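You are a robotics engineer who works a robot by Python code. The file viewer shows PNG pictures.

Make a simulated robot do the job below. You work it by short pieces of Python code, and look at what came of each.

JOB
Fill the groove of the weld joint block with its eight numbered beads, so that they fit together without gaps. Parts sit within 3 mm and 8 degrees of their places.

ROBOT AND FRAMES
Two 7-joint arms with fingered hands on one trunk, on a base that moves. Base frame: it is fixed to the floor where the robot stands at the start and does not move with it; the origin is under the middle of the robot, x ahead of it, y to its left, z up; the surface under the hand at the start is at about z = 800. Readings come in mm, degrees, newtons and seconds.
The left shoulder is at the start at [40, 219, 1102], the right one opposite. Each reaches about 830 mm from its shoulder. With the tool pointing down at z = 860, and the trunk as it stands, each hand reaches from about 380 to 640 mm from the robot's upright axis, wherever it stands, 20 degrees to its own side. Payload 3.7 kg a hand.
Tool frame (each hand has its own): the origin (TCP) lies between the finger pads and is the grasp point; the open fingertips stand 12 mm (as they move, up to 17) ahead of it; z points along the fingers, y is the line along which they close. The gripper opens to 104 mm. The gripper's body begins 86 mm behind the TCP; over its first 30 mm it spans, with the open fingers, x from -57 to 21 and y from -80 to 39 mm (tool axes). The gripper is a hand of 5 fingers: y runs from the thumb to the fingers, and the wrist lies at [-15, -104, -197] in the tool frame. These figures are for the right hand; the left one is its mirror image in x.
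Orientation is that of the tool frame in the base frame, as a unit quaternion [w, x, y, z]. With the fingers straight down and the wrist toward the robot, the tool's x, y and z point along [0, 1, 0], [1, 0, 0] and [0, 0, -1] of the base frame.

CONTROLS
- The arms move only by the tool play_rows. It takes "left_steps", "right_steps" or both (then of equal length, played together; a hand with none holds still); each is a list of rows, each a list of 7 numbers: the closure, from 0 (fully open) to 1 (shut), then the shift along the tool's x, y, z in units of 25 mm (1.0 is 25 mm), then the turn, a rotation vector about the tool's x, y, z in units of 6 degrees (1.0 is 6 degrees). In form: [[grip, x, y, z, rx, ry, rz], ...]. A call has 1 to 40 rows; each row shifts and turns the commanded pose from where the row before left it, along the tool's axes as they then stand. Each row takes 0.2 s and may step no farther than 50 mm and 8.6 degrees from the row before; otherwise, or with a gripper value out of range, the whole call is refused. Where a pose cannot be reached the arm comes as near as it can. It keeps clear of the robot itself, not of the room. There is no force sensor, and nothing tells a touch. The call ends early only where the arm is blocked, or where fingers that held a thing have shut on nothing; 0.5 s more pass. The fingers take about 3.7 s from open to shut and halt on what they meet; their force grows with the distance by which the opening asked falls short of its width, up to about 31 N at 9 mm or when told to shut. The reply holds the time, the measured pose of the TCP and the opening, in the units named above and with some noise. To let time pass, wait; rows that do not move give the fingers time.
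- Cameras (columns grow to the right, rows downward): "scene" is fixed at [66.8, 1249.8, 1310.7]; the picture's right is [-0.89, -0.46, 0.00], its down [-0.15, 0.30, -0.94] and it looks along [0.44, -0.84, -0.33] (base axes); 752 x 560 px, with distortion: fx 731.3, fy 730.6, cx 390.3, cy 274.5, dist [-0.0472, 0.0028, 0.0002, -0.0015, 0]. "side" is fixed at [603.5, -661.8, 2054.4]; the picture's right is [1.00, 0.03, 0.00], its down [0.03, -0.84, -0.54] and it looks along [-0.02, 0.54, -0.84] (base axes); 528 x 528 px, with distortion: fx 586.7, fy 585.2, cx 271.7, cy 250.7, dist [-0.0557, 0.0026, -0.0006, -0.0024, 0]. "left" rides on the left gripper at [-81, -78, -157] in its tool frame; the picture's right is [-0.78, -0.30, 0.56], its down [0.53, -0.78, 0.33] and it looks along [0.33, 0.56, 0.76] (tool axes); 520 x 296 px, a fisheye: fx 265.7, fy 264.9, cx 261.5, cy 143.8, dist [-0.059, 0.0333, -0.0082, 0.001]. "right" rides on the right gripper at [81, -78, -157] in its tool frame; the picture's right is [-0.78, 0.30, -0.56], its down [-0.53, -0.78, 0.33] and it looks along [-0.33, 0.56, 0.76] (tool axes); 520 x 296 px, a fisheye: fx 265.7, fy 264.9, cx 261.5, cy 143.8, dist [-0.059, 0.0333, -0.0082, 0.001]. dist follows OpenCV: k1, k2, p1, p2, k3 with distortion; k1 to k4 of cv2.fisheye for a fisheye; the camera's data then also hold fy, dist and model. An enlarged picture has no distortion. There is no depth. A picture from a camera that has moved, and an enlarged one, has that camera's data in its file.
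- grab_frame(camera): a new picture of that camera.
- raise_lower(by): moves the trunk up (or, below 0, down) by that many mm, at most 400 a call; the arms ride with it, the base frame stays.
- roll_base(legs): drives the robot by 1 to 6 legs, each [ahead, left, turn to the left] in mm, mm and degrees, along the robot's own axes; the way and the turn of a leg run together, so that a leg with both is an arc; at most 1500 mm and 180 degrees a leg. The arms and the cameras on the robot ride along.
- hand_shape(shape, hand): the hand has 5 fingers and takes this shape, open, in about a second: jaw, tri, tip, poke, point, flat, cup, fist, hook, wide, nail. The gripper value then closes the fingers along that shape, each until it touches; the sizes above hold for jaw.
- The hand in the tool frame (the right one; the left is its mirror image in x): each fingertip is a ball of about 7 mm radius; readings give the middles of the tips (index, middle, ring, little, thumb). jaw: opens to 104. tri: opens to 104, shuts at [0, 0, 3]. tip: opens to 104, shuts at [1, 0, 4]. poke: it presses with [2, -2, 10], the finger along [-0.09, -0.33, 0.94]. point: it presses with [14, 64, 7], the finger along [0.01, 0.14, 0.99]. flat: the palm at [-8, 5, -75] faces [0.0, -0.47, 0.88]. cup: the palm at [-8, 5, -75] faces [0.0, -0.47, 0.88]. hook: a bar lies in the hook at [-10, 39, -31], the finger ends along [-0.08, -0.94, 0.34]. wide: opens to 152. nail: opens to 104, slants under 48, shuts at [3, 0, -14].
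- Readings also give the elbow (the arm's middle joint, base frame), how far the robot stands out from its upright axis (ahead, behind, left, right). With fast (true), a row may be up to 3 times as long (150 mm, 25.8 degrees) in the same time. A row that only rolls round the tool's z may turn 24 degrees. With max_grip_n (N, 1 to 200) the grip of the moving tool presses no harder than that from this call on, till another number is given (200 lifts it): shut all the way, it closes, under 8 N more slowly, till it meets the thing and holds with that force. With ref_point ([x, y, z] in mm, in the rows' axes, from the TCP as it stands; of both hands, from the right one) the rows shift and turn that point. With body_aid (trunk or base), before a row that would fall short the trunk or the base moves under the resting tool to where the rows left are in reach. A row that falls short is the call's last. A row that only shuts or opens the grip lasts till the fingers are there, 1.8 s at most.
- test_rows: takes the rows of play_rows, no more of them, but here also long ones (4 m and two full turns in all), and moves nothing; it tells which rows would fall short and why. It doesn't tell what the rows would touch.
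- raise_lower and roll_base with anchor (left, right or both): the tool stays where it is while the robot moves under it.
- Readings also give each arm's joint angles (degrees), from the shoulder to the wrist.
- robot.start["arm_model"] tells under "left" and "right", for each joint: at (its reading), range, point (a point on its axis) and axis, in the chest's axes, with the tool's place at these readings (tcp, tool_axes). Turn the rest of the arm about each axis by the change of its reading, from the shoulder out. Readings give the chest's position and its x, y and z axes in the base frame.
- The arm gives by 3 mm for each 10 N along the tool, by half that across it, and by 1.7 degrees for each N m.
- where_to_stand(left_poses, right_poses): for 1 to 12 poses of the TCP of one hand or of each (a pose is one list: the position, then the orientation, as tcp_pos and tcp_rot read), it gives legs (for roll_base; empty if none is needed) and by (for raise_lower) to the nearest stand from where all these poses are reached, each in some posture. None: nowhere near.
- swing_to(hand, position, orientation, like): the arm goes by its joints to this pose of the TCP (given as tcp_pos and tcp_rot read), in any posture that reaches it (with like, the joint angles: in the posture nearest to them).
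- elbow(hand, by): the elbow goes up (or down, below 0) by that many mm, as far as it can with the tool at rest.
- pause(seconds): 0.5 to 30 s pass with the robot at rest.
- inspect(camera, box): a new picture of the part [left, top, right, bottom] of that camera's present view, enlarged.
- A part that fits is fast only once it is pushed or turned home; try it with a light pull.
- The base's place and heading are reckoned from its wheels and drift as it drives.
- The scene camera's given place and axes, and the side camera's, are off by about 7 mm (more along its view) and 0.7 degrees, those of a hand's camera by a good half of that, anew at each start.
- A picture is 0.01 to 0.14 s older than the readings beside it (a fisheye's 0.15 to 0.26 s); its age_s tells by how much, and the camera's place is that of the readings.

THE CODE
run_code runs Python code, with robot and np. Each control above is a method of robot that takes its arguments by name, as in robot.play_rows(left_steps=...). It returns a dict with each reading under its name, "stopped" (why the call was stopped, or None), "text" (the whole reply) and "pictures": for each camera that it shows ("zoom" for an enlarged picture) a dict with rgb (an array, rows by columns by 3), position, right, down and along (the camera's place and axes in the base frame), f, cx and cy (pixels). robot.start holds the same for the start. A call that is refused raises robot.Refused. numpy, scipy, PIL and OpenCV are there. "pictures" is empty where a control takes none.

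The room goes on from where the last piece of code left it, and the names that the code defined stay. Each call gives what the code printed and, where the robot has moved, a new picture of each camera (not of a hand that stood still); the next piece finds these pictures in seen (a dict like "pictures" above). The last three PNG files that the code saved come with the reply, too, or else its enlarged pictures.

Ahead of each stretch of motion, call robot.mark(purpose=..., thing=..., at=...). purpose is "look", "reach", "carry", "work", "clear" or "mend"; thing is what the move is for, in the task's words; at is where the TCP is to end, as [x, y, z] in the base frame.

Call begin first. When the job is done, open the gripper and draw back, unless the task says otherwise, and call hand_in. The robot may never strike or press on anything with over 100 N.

Request:
begin()

```text
The code runs in /workdir/runs/start0.
clock: 0.0
left_tcp_pos: [380.8, 443.3, 1044.1]
left_tcp_rot: [-0.001, 0.707, 0.708, -0.001]
left_width: 103.5
left_shape: jaw
left_fingertips: [[-6.6, 57.8, 3.3], [11.1, 59.3, 4.4], [28.2, 60.2, 0.2], [42.9, 57.2, -18.9], [0.0, -58.9, 2.3]]
left_joint angles: [2.5, 80.8, 34.9, 114.7, 83.0, -93.2, 19.2]
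left_elbow: [59.6, 534.3, 1060.0]
right_tcp_pos: [425.8, 7.2, 1126.7]
right_tcp_rot: [-0.001, 0.707, 0.708, -0.001]
right_width: 103.8
right_shape: jaw
right_fingertips: [[6.0, 57.7, 2.8], [-11.2, 58.9, 3.9], [-28.4, 59.0, -0.7], [-42.6, 57.4, -19.1], [-0.7, -59.5, 2.3]]
right_joint angles: [114.5, 16.3, -73.9, 102.2, -99.4, 104.5, -97.0]
right_elbow: [318.5, -288.5, 1232.2]
trunk travel left (down, up): [-339.0, 132.0]
robot x, y, heading: [-3.3, -2.4, -0.2]
stands out: [503.0, 380.0, 601.0, 349.0]
chest position: [1.9, 2.1, 1101.8]
chest axes: [[1.0, 0.0, -0.001], [0.0, 1.0, -0.002], [0.001, 0.002, 1.0]]
at 0 s; pictures: scene, right, left, side
```

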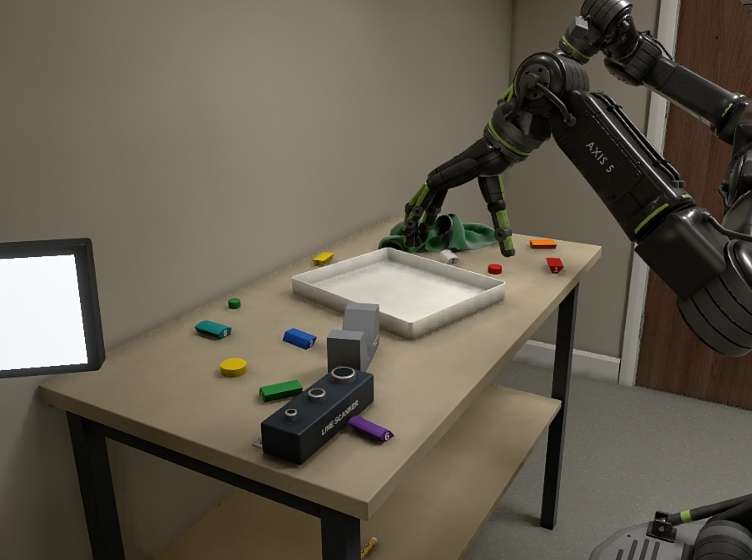

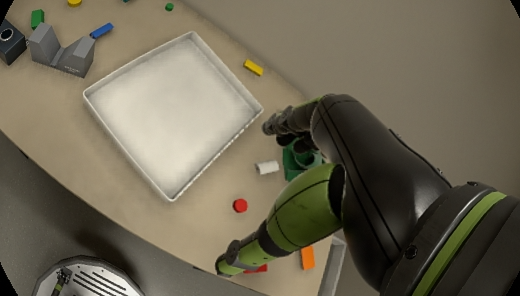

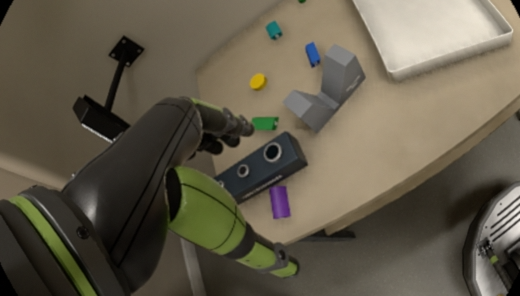

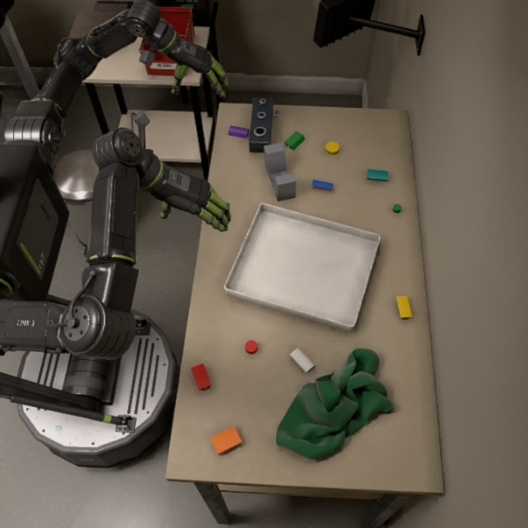

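```python
from PIL import Image
import cv2
print(robot.start.keys())
for k,v in robot.start['pictures'].items():
    print(k,{a:(b if a!='rgb' else b.shape) for a,b in v.items()})
print(robot.start['arm_model'])
def zoom(cam,box,name=None):
    r=robot.inspect(camera=cam,box=box)
    p=r['pictures']['zoom']
    if name: Image.fromarray(p['rgb']).save(name)
    return p
z1=zoom('scene',[300,290,400,390],'a.png')
print({a:(b if a!='rgb' else b.shape) for a,b in z1.items()})
z2=zoom('side',[240,130,330,220],'b.png')
z3=zoom('left',[275,35,375,135],'c.png')
```

```text
dict_keys(['stopped', 'text', 'clock', 'left_tcp_pos', 'left_tcp_rot', 'left_width', 'left_shape', 'left_fingertips', 'left_joint angles', 'left_elbow', 'right_tcp_pos', 'right_tcp_rot', 'right_width', 'right_shape', 'right_fingertips', 'right_joint angles', 'right_elbow', 'trunk travel left (down, up)', 'robot x, y, heading', 'stands out', 'chest position', 'chest axes', 'pictures', 'arm_model'])
scene {'position': array([  66.8, 1249.8, 1310.7]), 'right': array([-0.8869, -0.462 ,  0.    ]), 'down': array([-0.1544,  0.2965, -0.9425]), 'along': array([ 0.4354, -0.8359, -0.3343]), 'f': 731.3, 'cx': 390.3, 'cy': 274.5, 'fy': 730.6, 'dist': array([-0.0472,  0.0028,  0.0002, -0.0015,  0.    ]), 'model': 'radial', 'age_s': 0.038, 'rgb': (560, 752, 3)}
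right {'position': array([ 349.3,   89.5, 1283.3]), 'right': array([ 0.2966, -0.7757,  0.5571]), 'down': array([-0.7779, -0.5346, -0.3303]), 'along': array([ 0.554 , -0.3355, -0.762 ]), 'f': 265.7, 'cx': 261.5, 'cy': 143.8, 'fy': 264.9, 'dist': array([-0.059 ,  0.0333, -0.0082,  0.001 ]), 'model': 'fisheye', 'age_s': 0.211, 'rgb': (296, 520, 3)}
left {'position': array([ 304.1,  362.1, 1204.2]), 'right': array([-0.2956, -0.7767, -0.5562]), 'down': array([-0.7774,  0.534 , -0.3323]), 'along': array([ 0.5552,  0.3341, -0.7617]), 'f': 265.7, 'cx': 261.5, 'cy': 143.8, 'fy': 264.9, 'dist': array([-0.059 ,  0.0333, -0.0082,  0.001 ]), 'model': 'fisheye', 'age_s': 0.231, 'rgb': (296, 520, 3)}
side {'position': array([ 603.5, -661.8, 2054.4]), 'right': array([0.9995, 0.0331, 0.    ]), 'down': array([ 0.0279, -0.8411, -0.5402]), 'along': array([-0.0179,  0.5399, -0.8416]), 'f': 586.7, 'cx': 271.7, 'cy': 250.7, 'fy': 585.2, 'dist': array([-0.0557,  0.0026, -0.0006, -0.0024,  0.    ]), 'model': 'radial', 'age_s': 0.044, 'rgb': (528, 528, 3)}
{'left': {'at': [2.45, 80.76, 34.87, 114.71, 83.01, -93.16, 19.21], 'range': [[-66.0, 170.0], [-23.0, 147.0], [-147.0, 147.0], [2.0, 144.0], [-164.0, 164.0], [-115.0, 115.0], [-172.0, 172.0]], 'point': [[38.9, 148.4, 0.9], [38.9, 217.0, 1.1], [39.5, 310.9, -14.0], [57.0, 532.0, -37.2], [131.2, 519.7, 22.2], [274.4, 453.9, 143.9], [307.5, 454.1, 100.0]], 'axis': [[0.0, -1.0, -0.002], [0.999, -0.0001, 0.0438], [-0.007, -0.9873, 0.1584], [0.6066, -0.1302, -0.7843], [-0.7193, 0.3304, -0.6111], [-0.2624, -0.9437, -0.2015], [-0.6026, -0.0028, 0.798]], 'slides': [False, False, False, False, False, False, False], 'tcp': [379.0, 439.6, -53.3], 'tool_axes': [[-0.0002, 1.0, 0.0034], [1.0, 0.0002, 0.001], [0.001, 0.0034, -1.0]]}, 'right': {'at': [114.46, 16.34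, -73.95, 102.22, -99.44, 104.46, -96.97], 'range': [[-66.0, 170.0], [-23.0, 147.0], [-147.0, 147.0], [2.0, 144.0], [-164.0, 164.0], [-115.0, 115.0], [-172.0, 172.0]], 'point': [[38.9, -152.8, 0.3], [38.9, -221.3, 0.2], [122.0, -248.2, 38.0], [318.4, -292.4, 133.6], [330.8, -204.0, 168.6], [319.5, -12.8, 222.9], [352.7, -12.7, 179.1]], 'axis': [[0.0, -1.0, -0.002], [0.415, 0.0018, -0.9098], [0.8731, -0.2822, 0.3977], [-0.4696, -0.267, 0.8415], [-0.0565, 0.9603, 0.2732], [-0.7921, 0.1234, -0.5978], [0.6026, 0.0025, -0.798]], 'slides': [False, False, False, False, False, False, False], 'tcp': [424.2, 2.8, 25.9], 'tool_axes': [[0.0002, 1.0, 0.0032], [1.0, -0.0002, 0.001], [0.001, 0.0032, -1.0]]}}
{'position': array([  66.8, 1249.8, 1310.7]), 'right': array([-0.8869, -0.462 ,  0.    ]), 'down': array([-0.1544,  0.2965, -0.9425]), 'along': array([ 0.4354, -0.8359, -0.3343]), 'f': 4090.0, 'cx': 601.3, 'cy': -86.8, 'age_s': 0.038, 'rgb': (561, 752, 3)}
at 0 s; pictures: a.png, b.png, c.png
```

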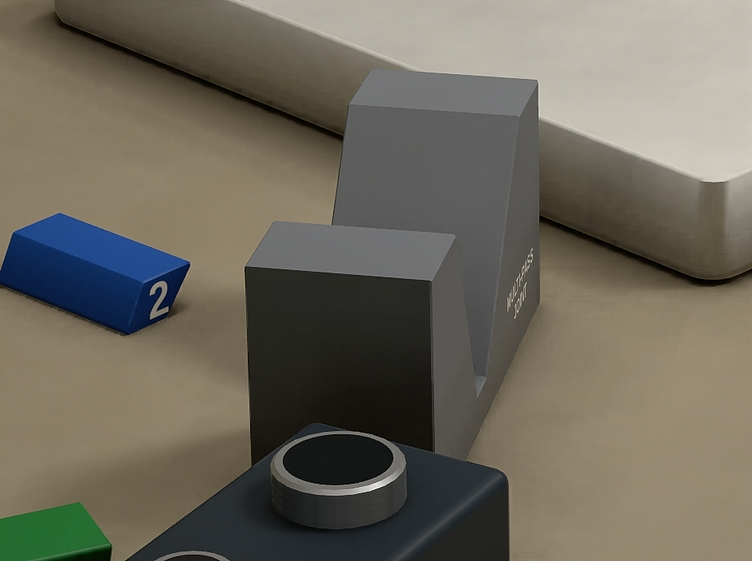

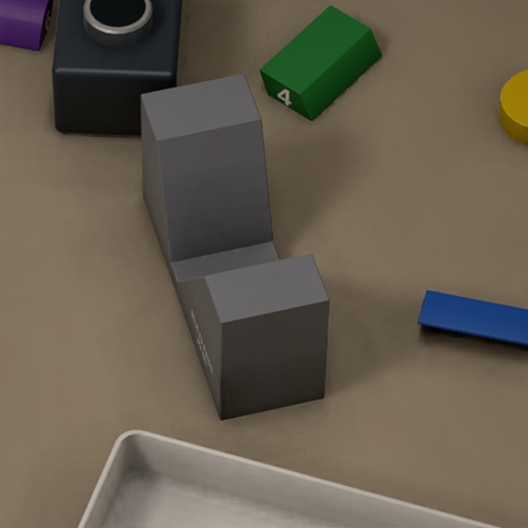

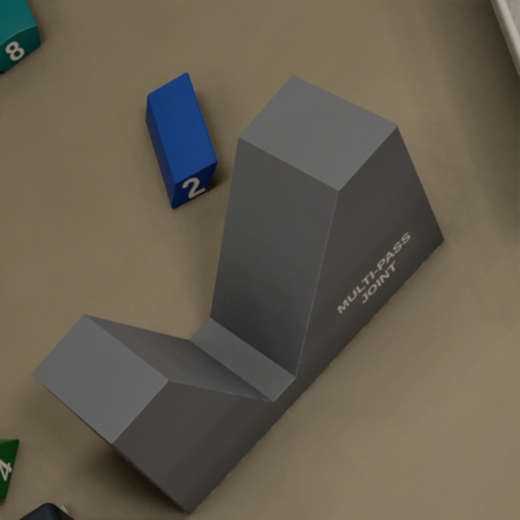

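```python
def cam_ray(p,uv):
    uv=np.array(uv,float).reshape(-1,1,2)
    if 'dist' in p:
        K=np.array([[p['f'],0,p['cx']],[0,p['fy'],p['cy']],[0,0,1]])
        if p['model']=='fisheye':
            n=cv2.fisheye.undistortPoints(uv,K,np.array(p['dist'])).reshape(-1,2)
        else:
            n=cv2.undistortPoints(uv,K,np.array(p['dist'])).reshape(-1,2)
    else:
        n=(uv.reshape(-1,2)-[p['cx'],p['cy']])/p['f']
    d=n[:,0:1]*p['right']+n[:,1:2]*p['down']+p['along']
    return d/np.linalg.norm(d,axis=1,keepdims=True)
def on_z(p,uv,z):
    d=cam_ray(p,uv); o=np.array(p['position'])
    return o+d*((z-o[2])/d[:,2])[:,None]
def proj(p,P):
    P=np.array(P,float).reshape(-1,3)-p['position']
    c=np.stack([P@p['right'],P@p['down'],P@p['along']],1)
    if 'dist' in p:
        K=np.array([[p['f'],0,p['cx']],[0,p['fy'],p['cy']],[0,0,1]])
        if p['model']=='fisheye':
            return cv2.fisheye.projectPoints(c.reshape(-1,1,3),np.zeros(3),np.zeros(3),K,np.array(p['dist']))[0].reshape(-1,2)
        return cv2.projectPoints(c,np.zeros(3),np.zeros(3),K,np.array(p['dist']))[0].reshape(-1,2)
    return c[:,:2]/c[:,2:3]*p['f']+[p['cx'],p['cy']]
S=robot.start['pictures']
beads_px={'purple':(238,131),'green':(295,140),'teal':(378,175),'blue':(323,185),'yellow':(404,307),'white':(302,360),'red':(201,377),'orange':(227,440)}
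B0={k:on_z(S['side'],v,808)[0] for k,v in beads_px.items()}
for k,v in B0.items(): print(k,v.round(1),{c:proj(S[c],v)[0].round() for c in S})
def zoom_at(cam,P,pic=None,mag=6):
    pic=pic or S[cam]
    u,v=proj(pic,P)[0]
    H,W=pic['rgb'].shape[:2]
    if not(0<u<W and 0<v<H): return None
    h=min(H,W)/mag/2
    if cam in('left','right'): h=520/mag/2
    b=[max(0,u-h),max(0,v-h),min(W,u+h),min(H,v+h)]
    return zoom(cam,[int(round(x)) for x in b])
Z={}
for k,v in B0.items():
    for c in S:
        z=zoom_at(c,v,mag=10)
        if z is not None:
            Z[k,c]=z; print(k,c,z['f'],z['rgb'].shape)
```

```text
purple [465.3 549.6 808. ] {'scene': array([367., 435.]), 'right': array([-21.,  58.]), 'left': array([277., 205.]), 'side': array([238., 131.])}
green [631.6 519.6 808. ] {'scene': array([274., 396.]), 'right': array([37., 16.]), 'left': array([262., 125.]), 'side': array([295., 140.])}
teal [862.5 396.5 808. ] {'scene': array([205., 333.]), 'right': array([130.,  -9.]), 'left': array([273.,  32.]), 'side': array([378., 175.])}
blue [709.7 355.5 808. ] {'scene': array([294., 341.]), 'right': array([102.,  28.]), 'left': array([312.,  55.]), 'side': array([323., 185.])}
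yellow [898.2 -11.9 808. ] {'scene': array([319., 261.]), 'right': array([253.,  65.]), 'left': array([384., -50.]), 'side': array([404., 307.])}
white [ 655.3 -154.   808. ] {'scene': array([448., 259.]), 'right': array([268., 165.]), 'left': array([484., -35.]), 'side': array([302., 360.])}
red [ 431.2 -201.8  808. ] {'scene': array([555., 268.]), 'right': array([254., 264.]), 'left': array([568.,  12.]), 'side': array([201., 377.])}
orange [ 499.2 -339.   808. ] {'scene': array([542., 247.]), 'right': array([308., 255.]), 'left': array([565., -25.]), 'side': array([227., 440.])}
purple scene 7260.2 (561, 752, 3)
purple left 1939.8 (520, 520, 3)
purple side 5905.6 (528, 528, 3)
green scene 7271.1 (561, 752, 3)
green right 323.4 (520, 520, 3)
green left 1939.8 (520, 520, 3)
green side 5895.7 (528, 528, 3)
teal scene 7282.1 (561, 752, 3)
teal left 1939.8 (520, 520, 3)
teal side 5885.8 (528, 528, 3)
blue scene 7293.0 (561, 752, 3)
blue right 1219.6 (520, 520, 3)
blue left 1939.8 (520, 520, 3)
blue side 5915.5 (528, 528, 3)
yellow scene 7315.1 (561, 752, 3)
yellow right 1939.8 (520, 520, 3)
yellow side 5866.1 (528, 528, 3)
white scene 7304.0 (561, 752, 3)
white right 1939.8 (520, 520, 3)
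white side 5895.7 (528, 528, 3)
red scene 7282.1 (561, 752, 3)
red right 1939.8 (520, 520, 3)
red side 5875.9 (528, 528, 3)
orange scene 7282.1 (561, 752, 3)
orange right 1939.8 (520, 520, 3)
orange side 5817.5 (528, 528, 3)
at 0 s; pictures: 028_zoom.png, 029_zoom.png, 030_zoom.png
```

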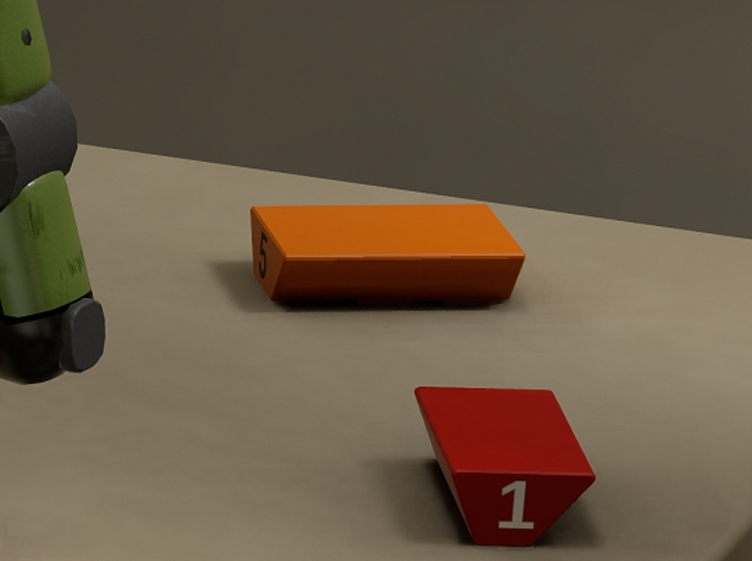

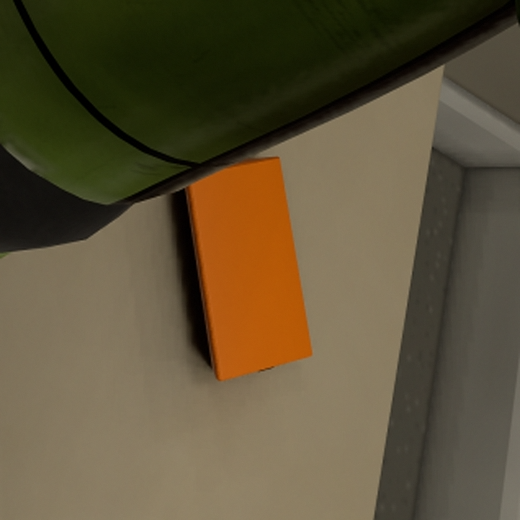

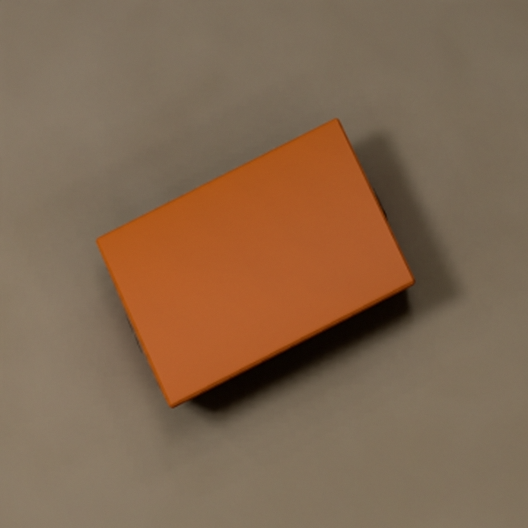

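```python
def sheet(ims,name,cols=2,sz=None):
    w=max(i.shape[1] for i in ims);h=max(i.shape[0] for i in ims)
    rows=(len(ims)+cols-1)//cols
    o=np.zeros((rows*h,cols*w,3),np.uint8)
    for n,i in enumerate(ims):
        o[(n//cols)*h:(n//cols)*h+i.shape[0],(n%cols)*w:(n%cols)*w+i.shape[1]]=i
    Image.fromarray(o).save(name)
sheet([Z[k,'scene']['rgb'] for k in ['purple','green','teal','blue']],'a.png')
sheet([Z[k,'scene']['rgb'] for k in ['yellow','white','red','orange']],'b.png')
sheet([Z[k,'side']['rgb'] for k in B0],'c.png',cols=3)
```

```text
at 0 s; pictures: a.png, b.png, c.png
```

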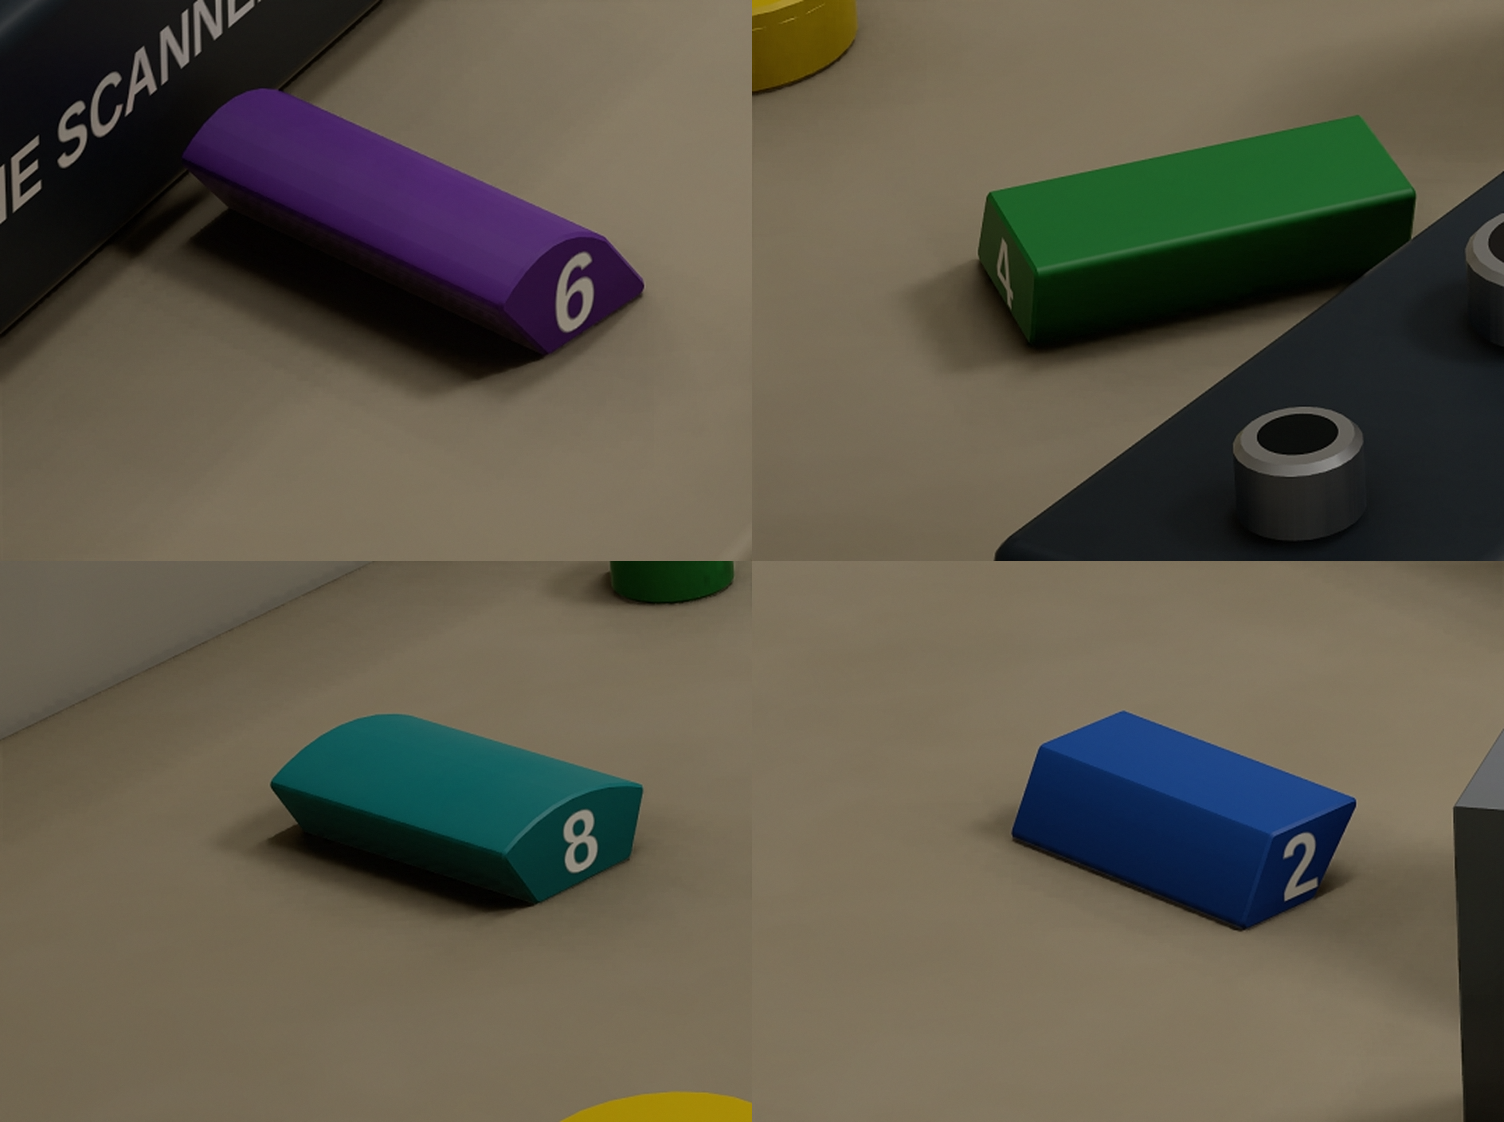

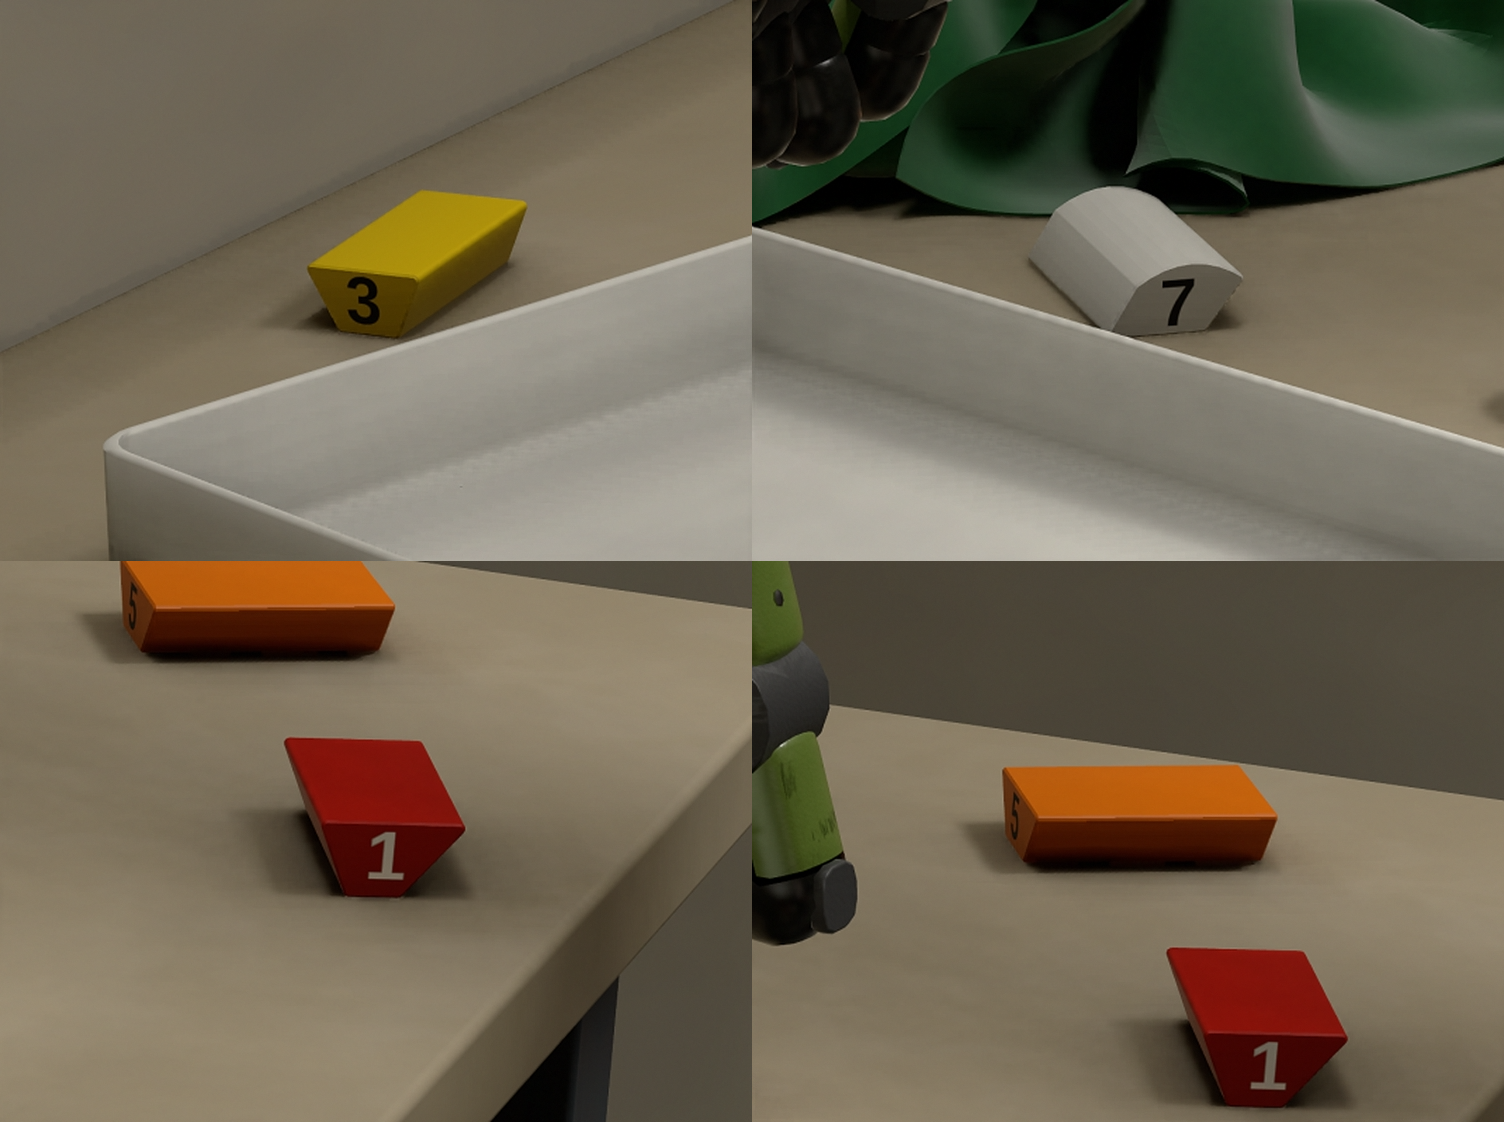

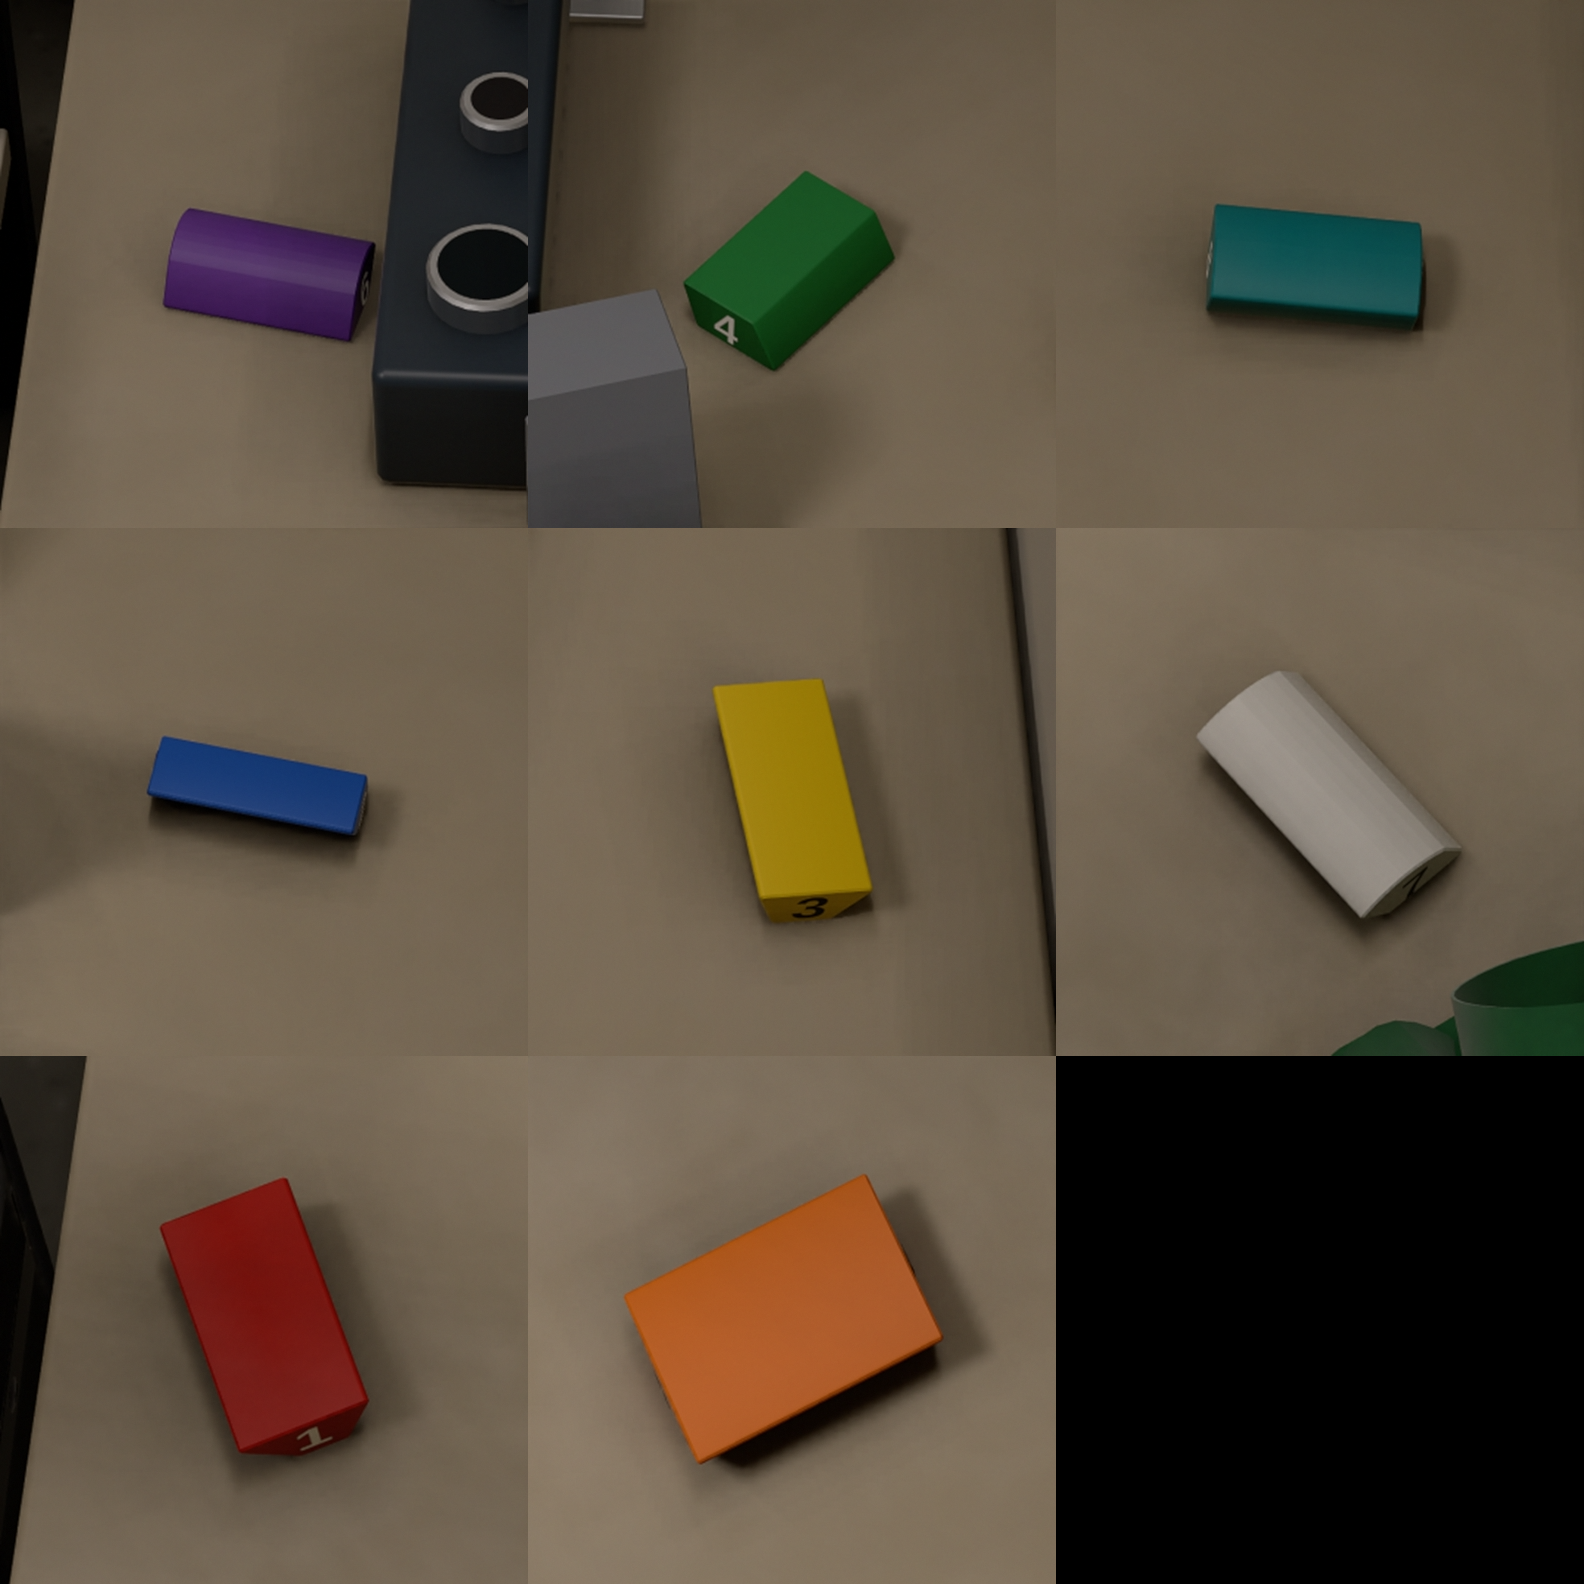

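```python
z4=zoom('right',[20,10,110,90])
sheet([Z['purple','left']['rgb'],Z['green','left']['rgb'],Z['teal','left']['rgb'],Z['blue','left']['rgb'],Z['blue','right']['rgb'],Z['yellow','right']['rgb'],Z['white','right']['rgb'],Z['red','right']['rgb'],z4['rgb']],'a.png',cols=3)
print({a:(b if a!='rgb' else b.shape) for a,b in z4.items()})
z5=zoom('side',[0,270,260,528],'b.png')
z6=zoom('scene',[376,280,752,560],'c.png')
```

```text
{'position': array([ 349.3,   89.5, 1283.3]), 'right': array([ 0.2966, -0.7757,  0.5571]), 'down': array([-0.7779, -0.5346, -0.3303]), 'along': array([ 0.554 , -0.3355, -0.762 ]), 'f': 543.4, 'cx': 882.3, 'cy': 569.7, 'age_s': 0.211, 'rgb': (520, 520, 3)}
at 0 s; pictures: a.png, b.png, c.png
```

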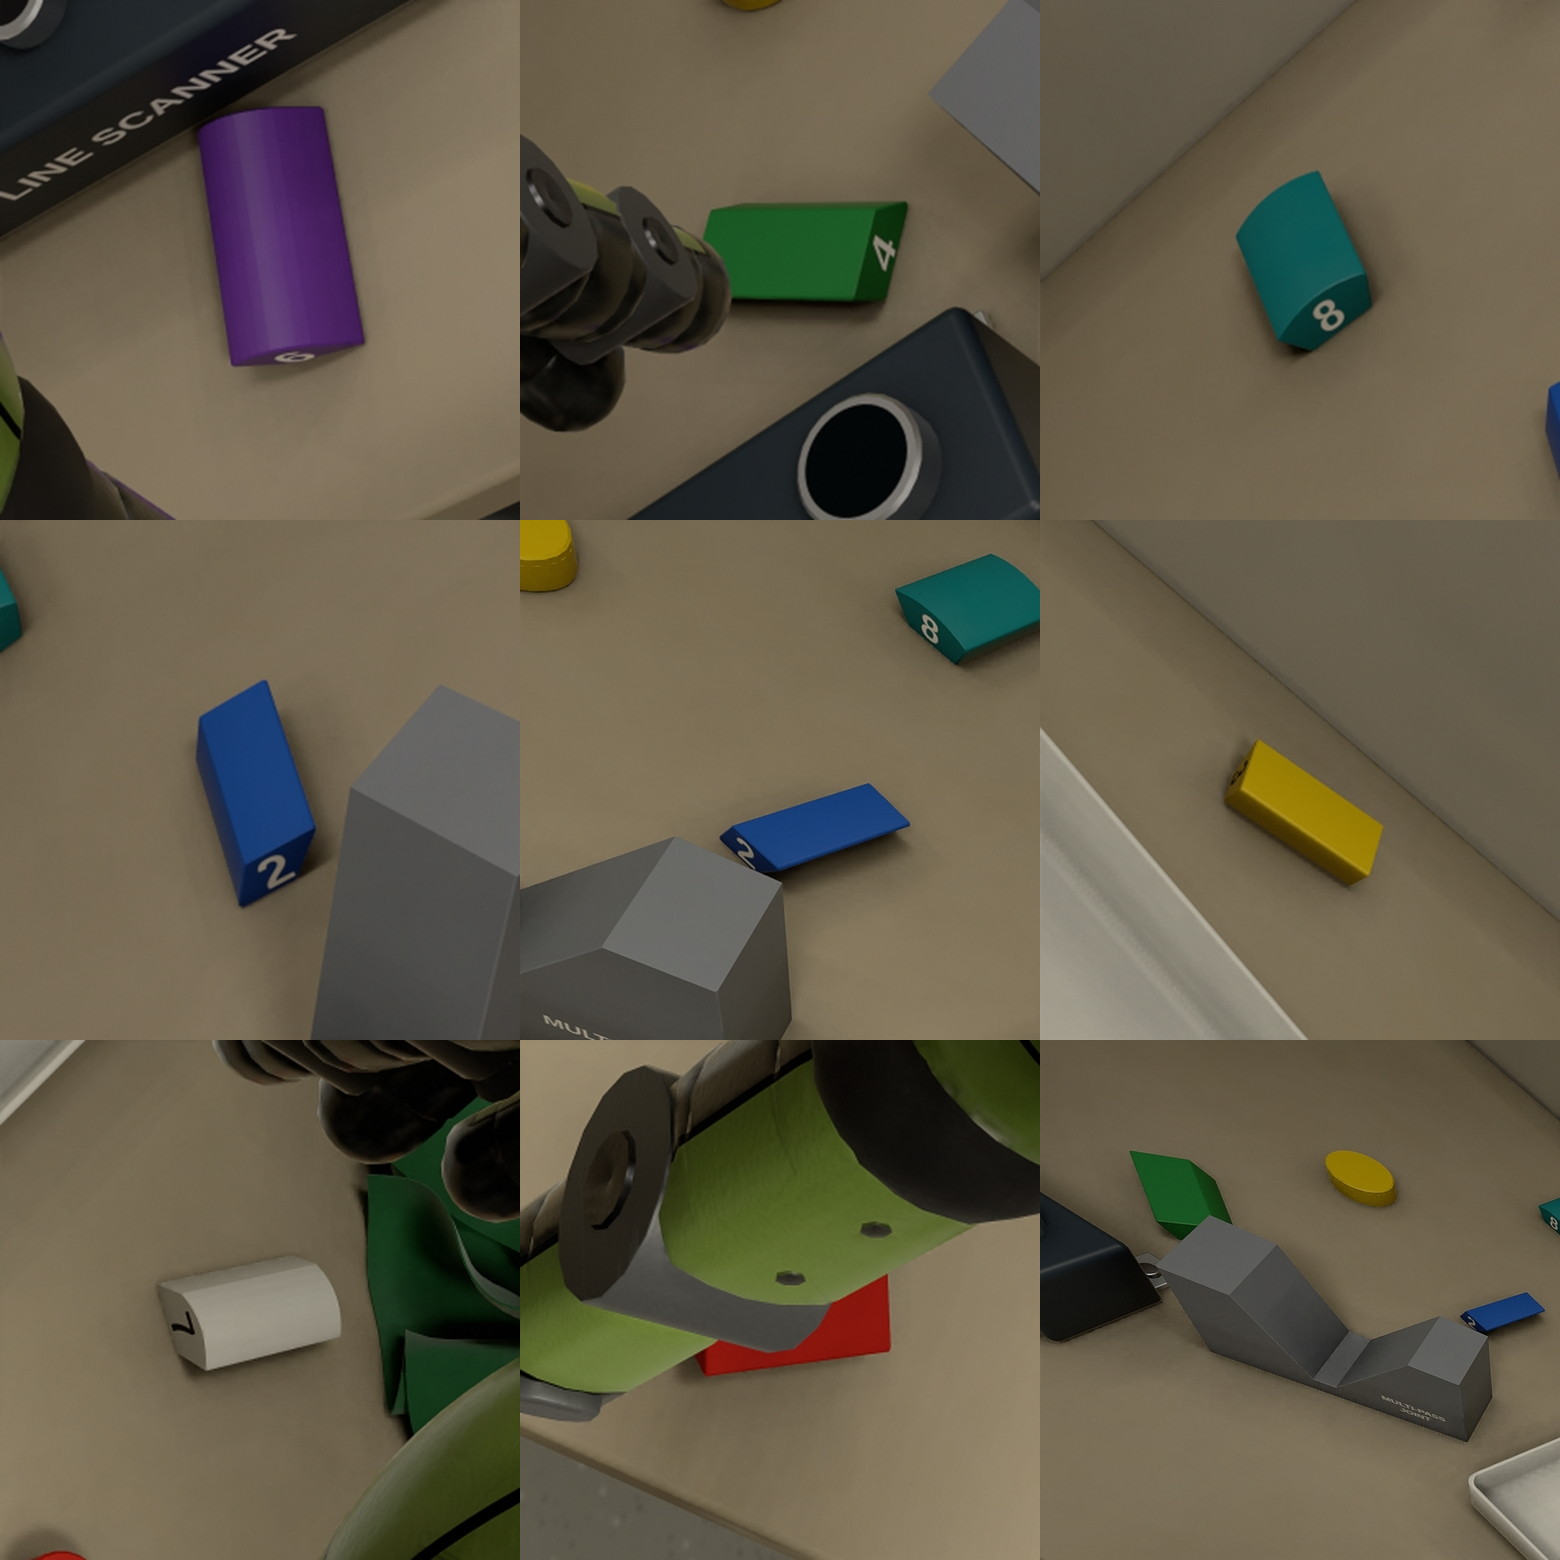

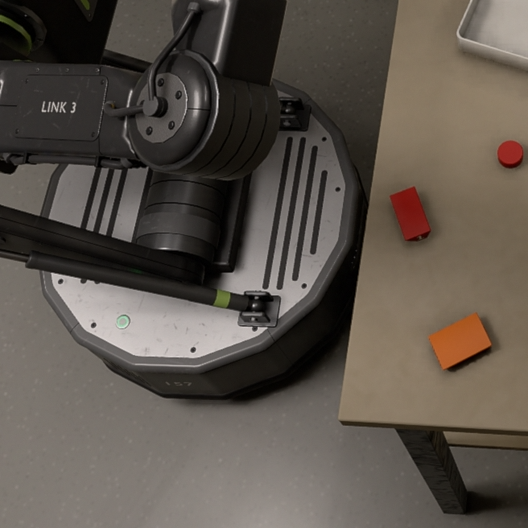

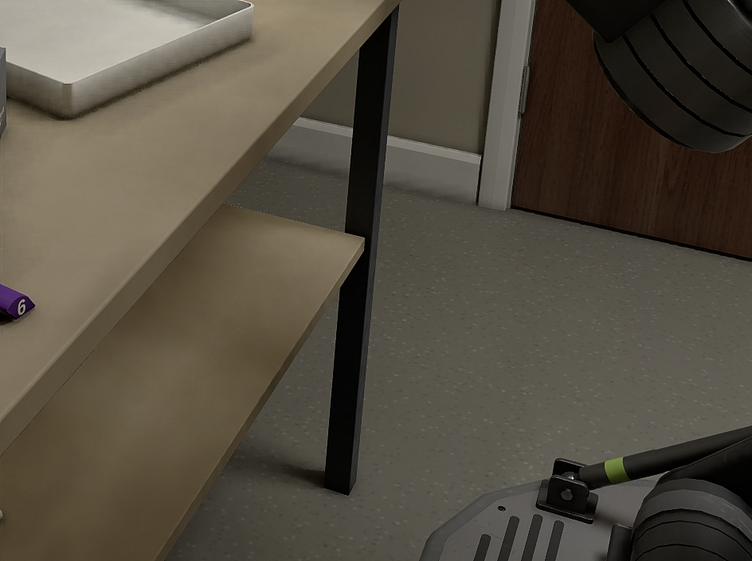

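```python
from scipy.spatial.transform import Rotation as Rot
from scipy.optimize import least_squares
def Rcam(p):
    R=np.stack([p['right'],p['down'],p['along']],1); U,_,Vt=np.linalg.svd(R); return U@Vt
def corr(p,c):
    R=Rcam(p); q=dict(p); q['position']=np.array(p['position'])+R@c[:3]
    R2=R@Rot.from_rotvec(np.radians(c[3:6])).as_matrix()
    q['right'],q['down'],q['along']=R2[:,0],R2[:,1],R2[:,2]
    return q
obs=[]
def add(obj,cam,pic,off,**pts):
    for k,v in pts.items(): obs.append((obj,cam,pic,k,np.array(v,float)-off))
add('purple','scene',Z['purple','scene'],(0,0),Atl=(503,307),Abl=(547,354),Abr=(645,290),Atr=(608,238),Btl=(182,157))
add('green','scene',Z['green','scene'],(752,0),Btl=(1037,271),Bbl=(1032,346),Btr=(988,193),Bbr=(977,258),Atl=(1416,190),Atr=(1360,115))
add('teal','scene',Z['teal','scene'],(0,561),Atl=(502,853),Abl=(538,904),Abr=(630,858),Atr=(644,786),Btl=(270,784),Bbl=(302,831))
add('blue','scene',Z['blue','scene'],(752,561),Atl=(1273,836),Abl=(1246,930),Abr=(1317,893),Atr=(1357,799),Btl=(1040,746),Bbl=(1012,837),Btr=(1123,711))
add('yellow','scene',Z['yellow','scene'],(0,0),Atl=(307,266),Atr=(417,279),Abr=(400,337),Abl=(338,330),Btl=(420,190),Btr=(528,202),Bbr=(508,261))
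add('white','scene',Z['white','scene'],(752,0),Atl=(1137,288),Abl=(1112,335),Abr=(1207,329),Atr=(1243,275),Btl=(1055,211),Bbl=(1028,259))
add('red','scene',Z['red','scene'],(0,561),Atl=(324,824),Atr=(466,827),Abr=(403,896),Abl=(345,895),Btl=(284,738),Btr=(421,741))
add('orange','scene',Z['orange','scene'],(752,561),Atl=(1003,768),Atr=(1035,819),Abr=(1025,863),Abl=(1006,833),Btl=(1240,765),Btr=(1278,817),Bbr=(1262,860))
add('green','side',Z['green','side'],(528,0),Atl=(684,285),Atr=(754,323),Abr=(775,371),Btl=(806,171),Btr=(876,212),Bbr=(895,259))
add('purple','side',Z['purple','side'],(0,0),Atl=(189,209),Abr=(163,305),Btl=(375,243),Bbr=(350,341))
add('teal','side',Z['teal','side'],(1056,0),Atl=(1216,205),Atr=(1207,301),Btl=(1420,223),Btr=(1416,319))
add('blue','side',Z['blue','side'],(0,528),Atl=(163,737),Atr=(148,794),Btl=(367,776),Btr=(355,835))
add('yellow','side',Z['yellow','side'],(528,528),Atl=(823,679),Atr=(713,687),Btl=(872,890),Btr=(760,898),Bbr=(773,922),Bbl=(836,918))
add('white','side',Z['white','side'],(1056,528),Atr=(1197,737),Atl=(1279,671),Abl=(1294,675),Btr=(1362,918),Bbl=(1461,848),Btl=(1446,849),Bbr=(1388,911))
add('red','side',Z['red','side'],(0,1056),Atl=(287,1177),Atr=(160,1226),Btl=(368,1400),Btr=(239,1451),Bbr=(298,1455),Bbl=(350,1434))
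add('orange','side',Z['orange','side'],(528,1056),Atr=(866,1174),Atl=(942,1338),Btr=(624,1297),Btl=(699,1464))
add('purple','left',Z['purple','left'],(0,0),Atl=(232,365),Abr=(365,343),Btl=(198,129),Bbr=(323,107))
add('green','left',Z['green','left'],(520,0),Abr=(908,202),Atr=(877,207),Atl=(856,302),Abl=(886,298),Btr=(711,210),Bbr=(745,203))
add('teal','left',Z['teal','left'],(1040,0),Atl=(1279,340),Atr=(1367,274),Abr=(1371,305),Abl=(1311,351),Btl=(1236,236),Btr=(1319,171))
add('blue','left',Z['blue','left'],(0,520),Atl=(246,866),Atr=(316,828),Abl=(241,908),Abr=(300,874),Btl=(199,717),Btr=(266,680),Bbl=(196,759))
add('blue','right',Z['blue','right'],(520,520),Atl=(734,825),Abl=(719,837),Btl=(870,783),Btr=(911,825))
add('teal','right',Z['blue','right'],(520,520),Atl=(895,591),Atr=(965,653),Abr=(958,664),Abl=(910,622),Btl=(991,554))
add('yellow','right',Z['yellow','right'],(1040,520),Atl=(1258,740),Atr=(1241,789),Abr=(1226,803),Btl=(1384,826),Btr=(1369,877),Bbr=(1351,886))
add('white','right',Z['white','right'],(0,1040),Abl=(157,1284),Atr=(206,1371),Btr=(340,1337))
add('orange','right',Z['orange','right'],(0,0),Btr=(218,381),Btl=(312,355),Atl=(279,157))
add('red','right',Z['red','right'],(520,1040),Atr=(705,1375),Btr=(890,1351))
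# block: A = near (-x) face; l=+y. o outer top, i inner top, g groove root, b bottom
add('block','left',z3,(0,0),Bor=(294,75),Aor=(397,125),Air=(338,191),Bir=(240,139),Abr=(444,240),Agr=(296,377),Agl=(274,401),Bgr=(212,319),Bgl=(190,340),Bil=(86,315),Ail=(167,380),Aol=(114,444),Bol=(33,374),Abl=(191,514))
add('block','scene',z1,(0,0),Bor=(371,69),Aor=(538,80),Air=(520,116),Bir=(349,104),Bil=(274,221),Ail=(456,234),Aol=(432,281),Bol=(245,266),Agr=(486,378),Abr=(540,303))
add('block','side',z2,(0,0),Aol=(141,94),Bol=(246,75),Bil=(261,119),Ail=(156,139),Agl=(171,262),Bgl=(274,243),Air=(205,276),Bir=(313,255),Bor=(328,301),Aor=(220,321),Abr=(222,419),Bbr=(324,398))
add('block','right',z4,(1040,1040),Bol=(1210,1216),Bil=(1278,1246),Ail=(1230,1295),Aol=(1156,1267),Abl=(1210,1351),Agl=(1314,1379),Agr=(1334,1386),Bgl=(1352,1332),Bgr=(1371,1340),Bir=(1441,1316),Bor=(1488,1336),Aor=(1459,1385),Air=(1409,1366),Abr=(1467,1441),Bbr=(1492,1395))
cams=['scene','side','left','right']
names=['red','blue','yellow','green','orange','purple','white','teal']
yaw0=dict(red=-70,blue=-12,yellow=-85,green=50,orange=-150,purple=-12,white=-50,teal=-5)
x0=[0]*24+[800]+[590,350,15,50, 75,75,45,45,7,7,12,75]
for n in names: x0+=[B0[n][0],B0[n][1],yaw0[n],50, 24,12,-12,16,16]
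x0=np.array(x0,float)
def unpack(x):
    C={c:x[6*i:6*i+6] for i,c in enumerate(cams)}; zt=x[24]; b=x[25:37]
    O={'block':(b[:3],b[3],dict(bl=(b[4],0),br=(-b[5],0),ol=(b[4],b[11]),**{'or':(-b[5],b[11])},il=(b[6],b[11]),ir=(-b[7],b[11]),gl=(b[8],b[10]),gr=(-b[9],b[10])))}
    for i,n in enumerate(names):
        q=x[37+9*i:46+9*i]
        O[n]=(q[:3],q[3],dict(bl=(q[4]/2,0),br=(-q[4]/2,0),tl=(q[5],q[7]),tr=(q[6],q[8])))
    return C,zt,O
def pt(O,zt,obj,k):
    (x,y,a),L,V=O[obj]; u,w=V[k[1:]]; s=-L/2 if k[0]=='A' else L/2; a=np.radians(a)
    return np.array([x+s*np.cos(a)-u*np.sin(a),y+s*np.sin(a)+u*np.cos(a),zt+w])
def res(x):
    C,zt,O=unpack(x); r=[]; cache={}
    for obj,cam,pic,k,uv in obs:
        if id(pic) not in cache: cache[id(pic)]=corr(pic,C[cam])
        r+=list((proj(cache[id(pic)],pt(O,zt,obj,k))[0]-uv)/1.2)
    for c in cams:
        s=1 if c in('scene','side') else .55
        r+=list(C[c]/(np.array([5,5,8,.45,.45,.45])*s))
    r.append((zt-800)/8); r.append((x[29]-x[30])*10)
    return np.array(r)
sol=least_squares(res,x0,loss='soft_l1')
C,zt,O=unpack(sol.x)
np.set_printoptions(precision=2,suppress=True,linewidth=160)
print(C,zt)
for k,v in O.items(): print(k,v[0],round(v[1],1),{a:np.round(b,1).tolist() for a,b in v[2].items()})
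r=res(sol.x)[:2*len(obs)].reshape(-1,2)*1.2
print('rms',np.sqrt((r**2).mean()))
for o,e in zip(obs,r):
    if np.linalg.norm(e)>3: print(o[0],o[1],o[3],e)
cov=np.linalg.inv(sol.jac.T@sol.jac); print(np.sqrt(np.diag(cov))[:40])
```

```text
{'scene': array([  0.95,   0.76, -12.09,  -0.18,  -0.02,   0.16]), 'side': array([-2.95,  1.53,  9.99, -0.06, -0.04,  0.11]), 'left': array([-0.11, -0.65,  1.37, -0.22,  0.42,  0.2 ]), 'right': array([ 1.21, -0.5 , -0.6 ,  0.1 , -0.03, -0.16])} 799.7550628143977
block [587.15 369.56  16.94] 49.4 {'bl': [69.6, 0.0], 'br': [-69.6, 0.0], 'ol': [69.6, 70.1], 'or': [-69.6, 70.1], 'il': [40.6, 70.1], 'ir': [-42.3, 70.1], 'gl': [16.7, 11.0], 'gr': [5.2, 11.0]}
red [ 431.39 -202.16  -65.74] 55.5 {'bl': [6.0, 0.0], 'br': [-6.0, 0.0], 'tl': [11.7, 15.7], 'tr': [-17.7, 15.5]}
blue [704.85 356.38 -12.19] 55.7 {'bl': [8.4, 0.0], 'br': [-8.4, 0.0], 'tl': [1.2, 13.9], 'tr': [-18.3, 13.4]}
yellow [890.09 -16.87 -83.22] 55.6 {'bl': [7.4, 0.0], 'br': [-7.4, 0.0], 'tl': [13.7, 13.8], 'tr': [-12.7, 14.0]}
green [629.64 509.53  52.64] 55.7 {'bl': [14.0, 0.0], 'br': [-14.0, 0.0], 'tl': [19.0, 14.0], 'tr': [-6.2, 14.1]}
orange [ 494.14 -340.12 -151.18] 55.7 {'bl': [11.1, 0.0], 'br': [-11.1, 0.0], 'tl': [18.5, 13.8], 'tr': [-19.7, 13.1]}
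purple [463.4  537.16 -12.69] 55.7 {'bl': [9.8, 0.0], 'br': [-9.8, 0.0], 'tl': [18.4, 11.3], 'tr': [-2.3, 11.4]}
white [ 655.67 -151.99  -47.61] 55.2 {'bl': [11.1, 0.0], 'br': [-11.1, 0.0], 'tl': [5.3, 10.9], 'tr': [-19.3, 11.4]}
teal [855.05 388.18  -5.27] 55.3 {'bl': [11.2, 0.0], 'br': [-11.2, 0.0], 'tl': [17.2, 11.1], 'tr': [-15.9, 10.7]}
rms 1.0064653292721621
teal scene Abl [-3.19 -0.9 ]
teal scene Atr [0.88 3.38]
blue scene Abl [-2.4  -1.86]
white scene Abl [-2.02  2.47]
teal side Atr [ 3.99 -1.99]
green left Atl [-1.32 -5.36]
blue left Bbl [0.92 3.01]
[3.4  2.63 7.46 0.03 0.14 0.06 3.69 2.93 8.45 0.06 0.1  0.13 2.05 2.14 2.47 0.11 0.12 0.12 2.35 1.95 2.47 0.1  0.08 0.11 3.29 2.52 2.4  0.17 0.37 0.48 0.48
 0.38 0.4  0.33 0.37 0.31 0.5  2.48 3.48 0.23]
at 0 s; pictures: none, as the robot has not moved
```

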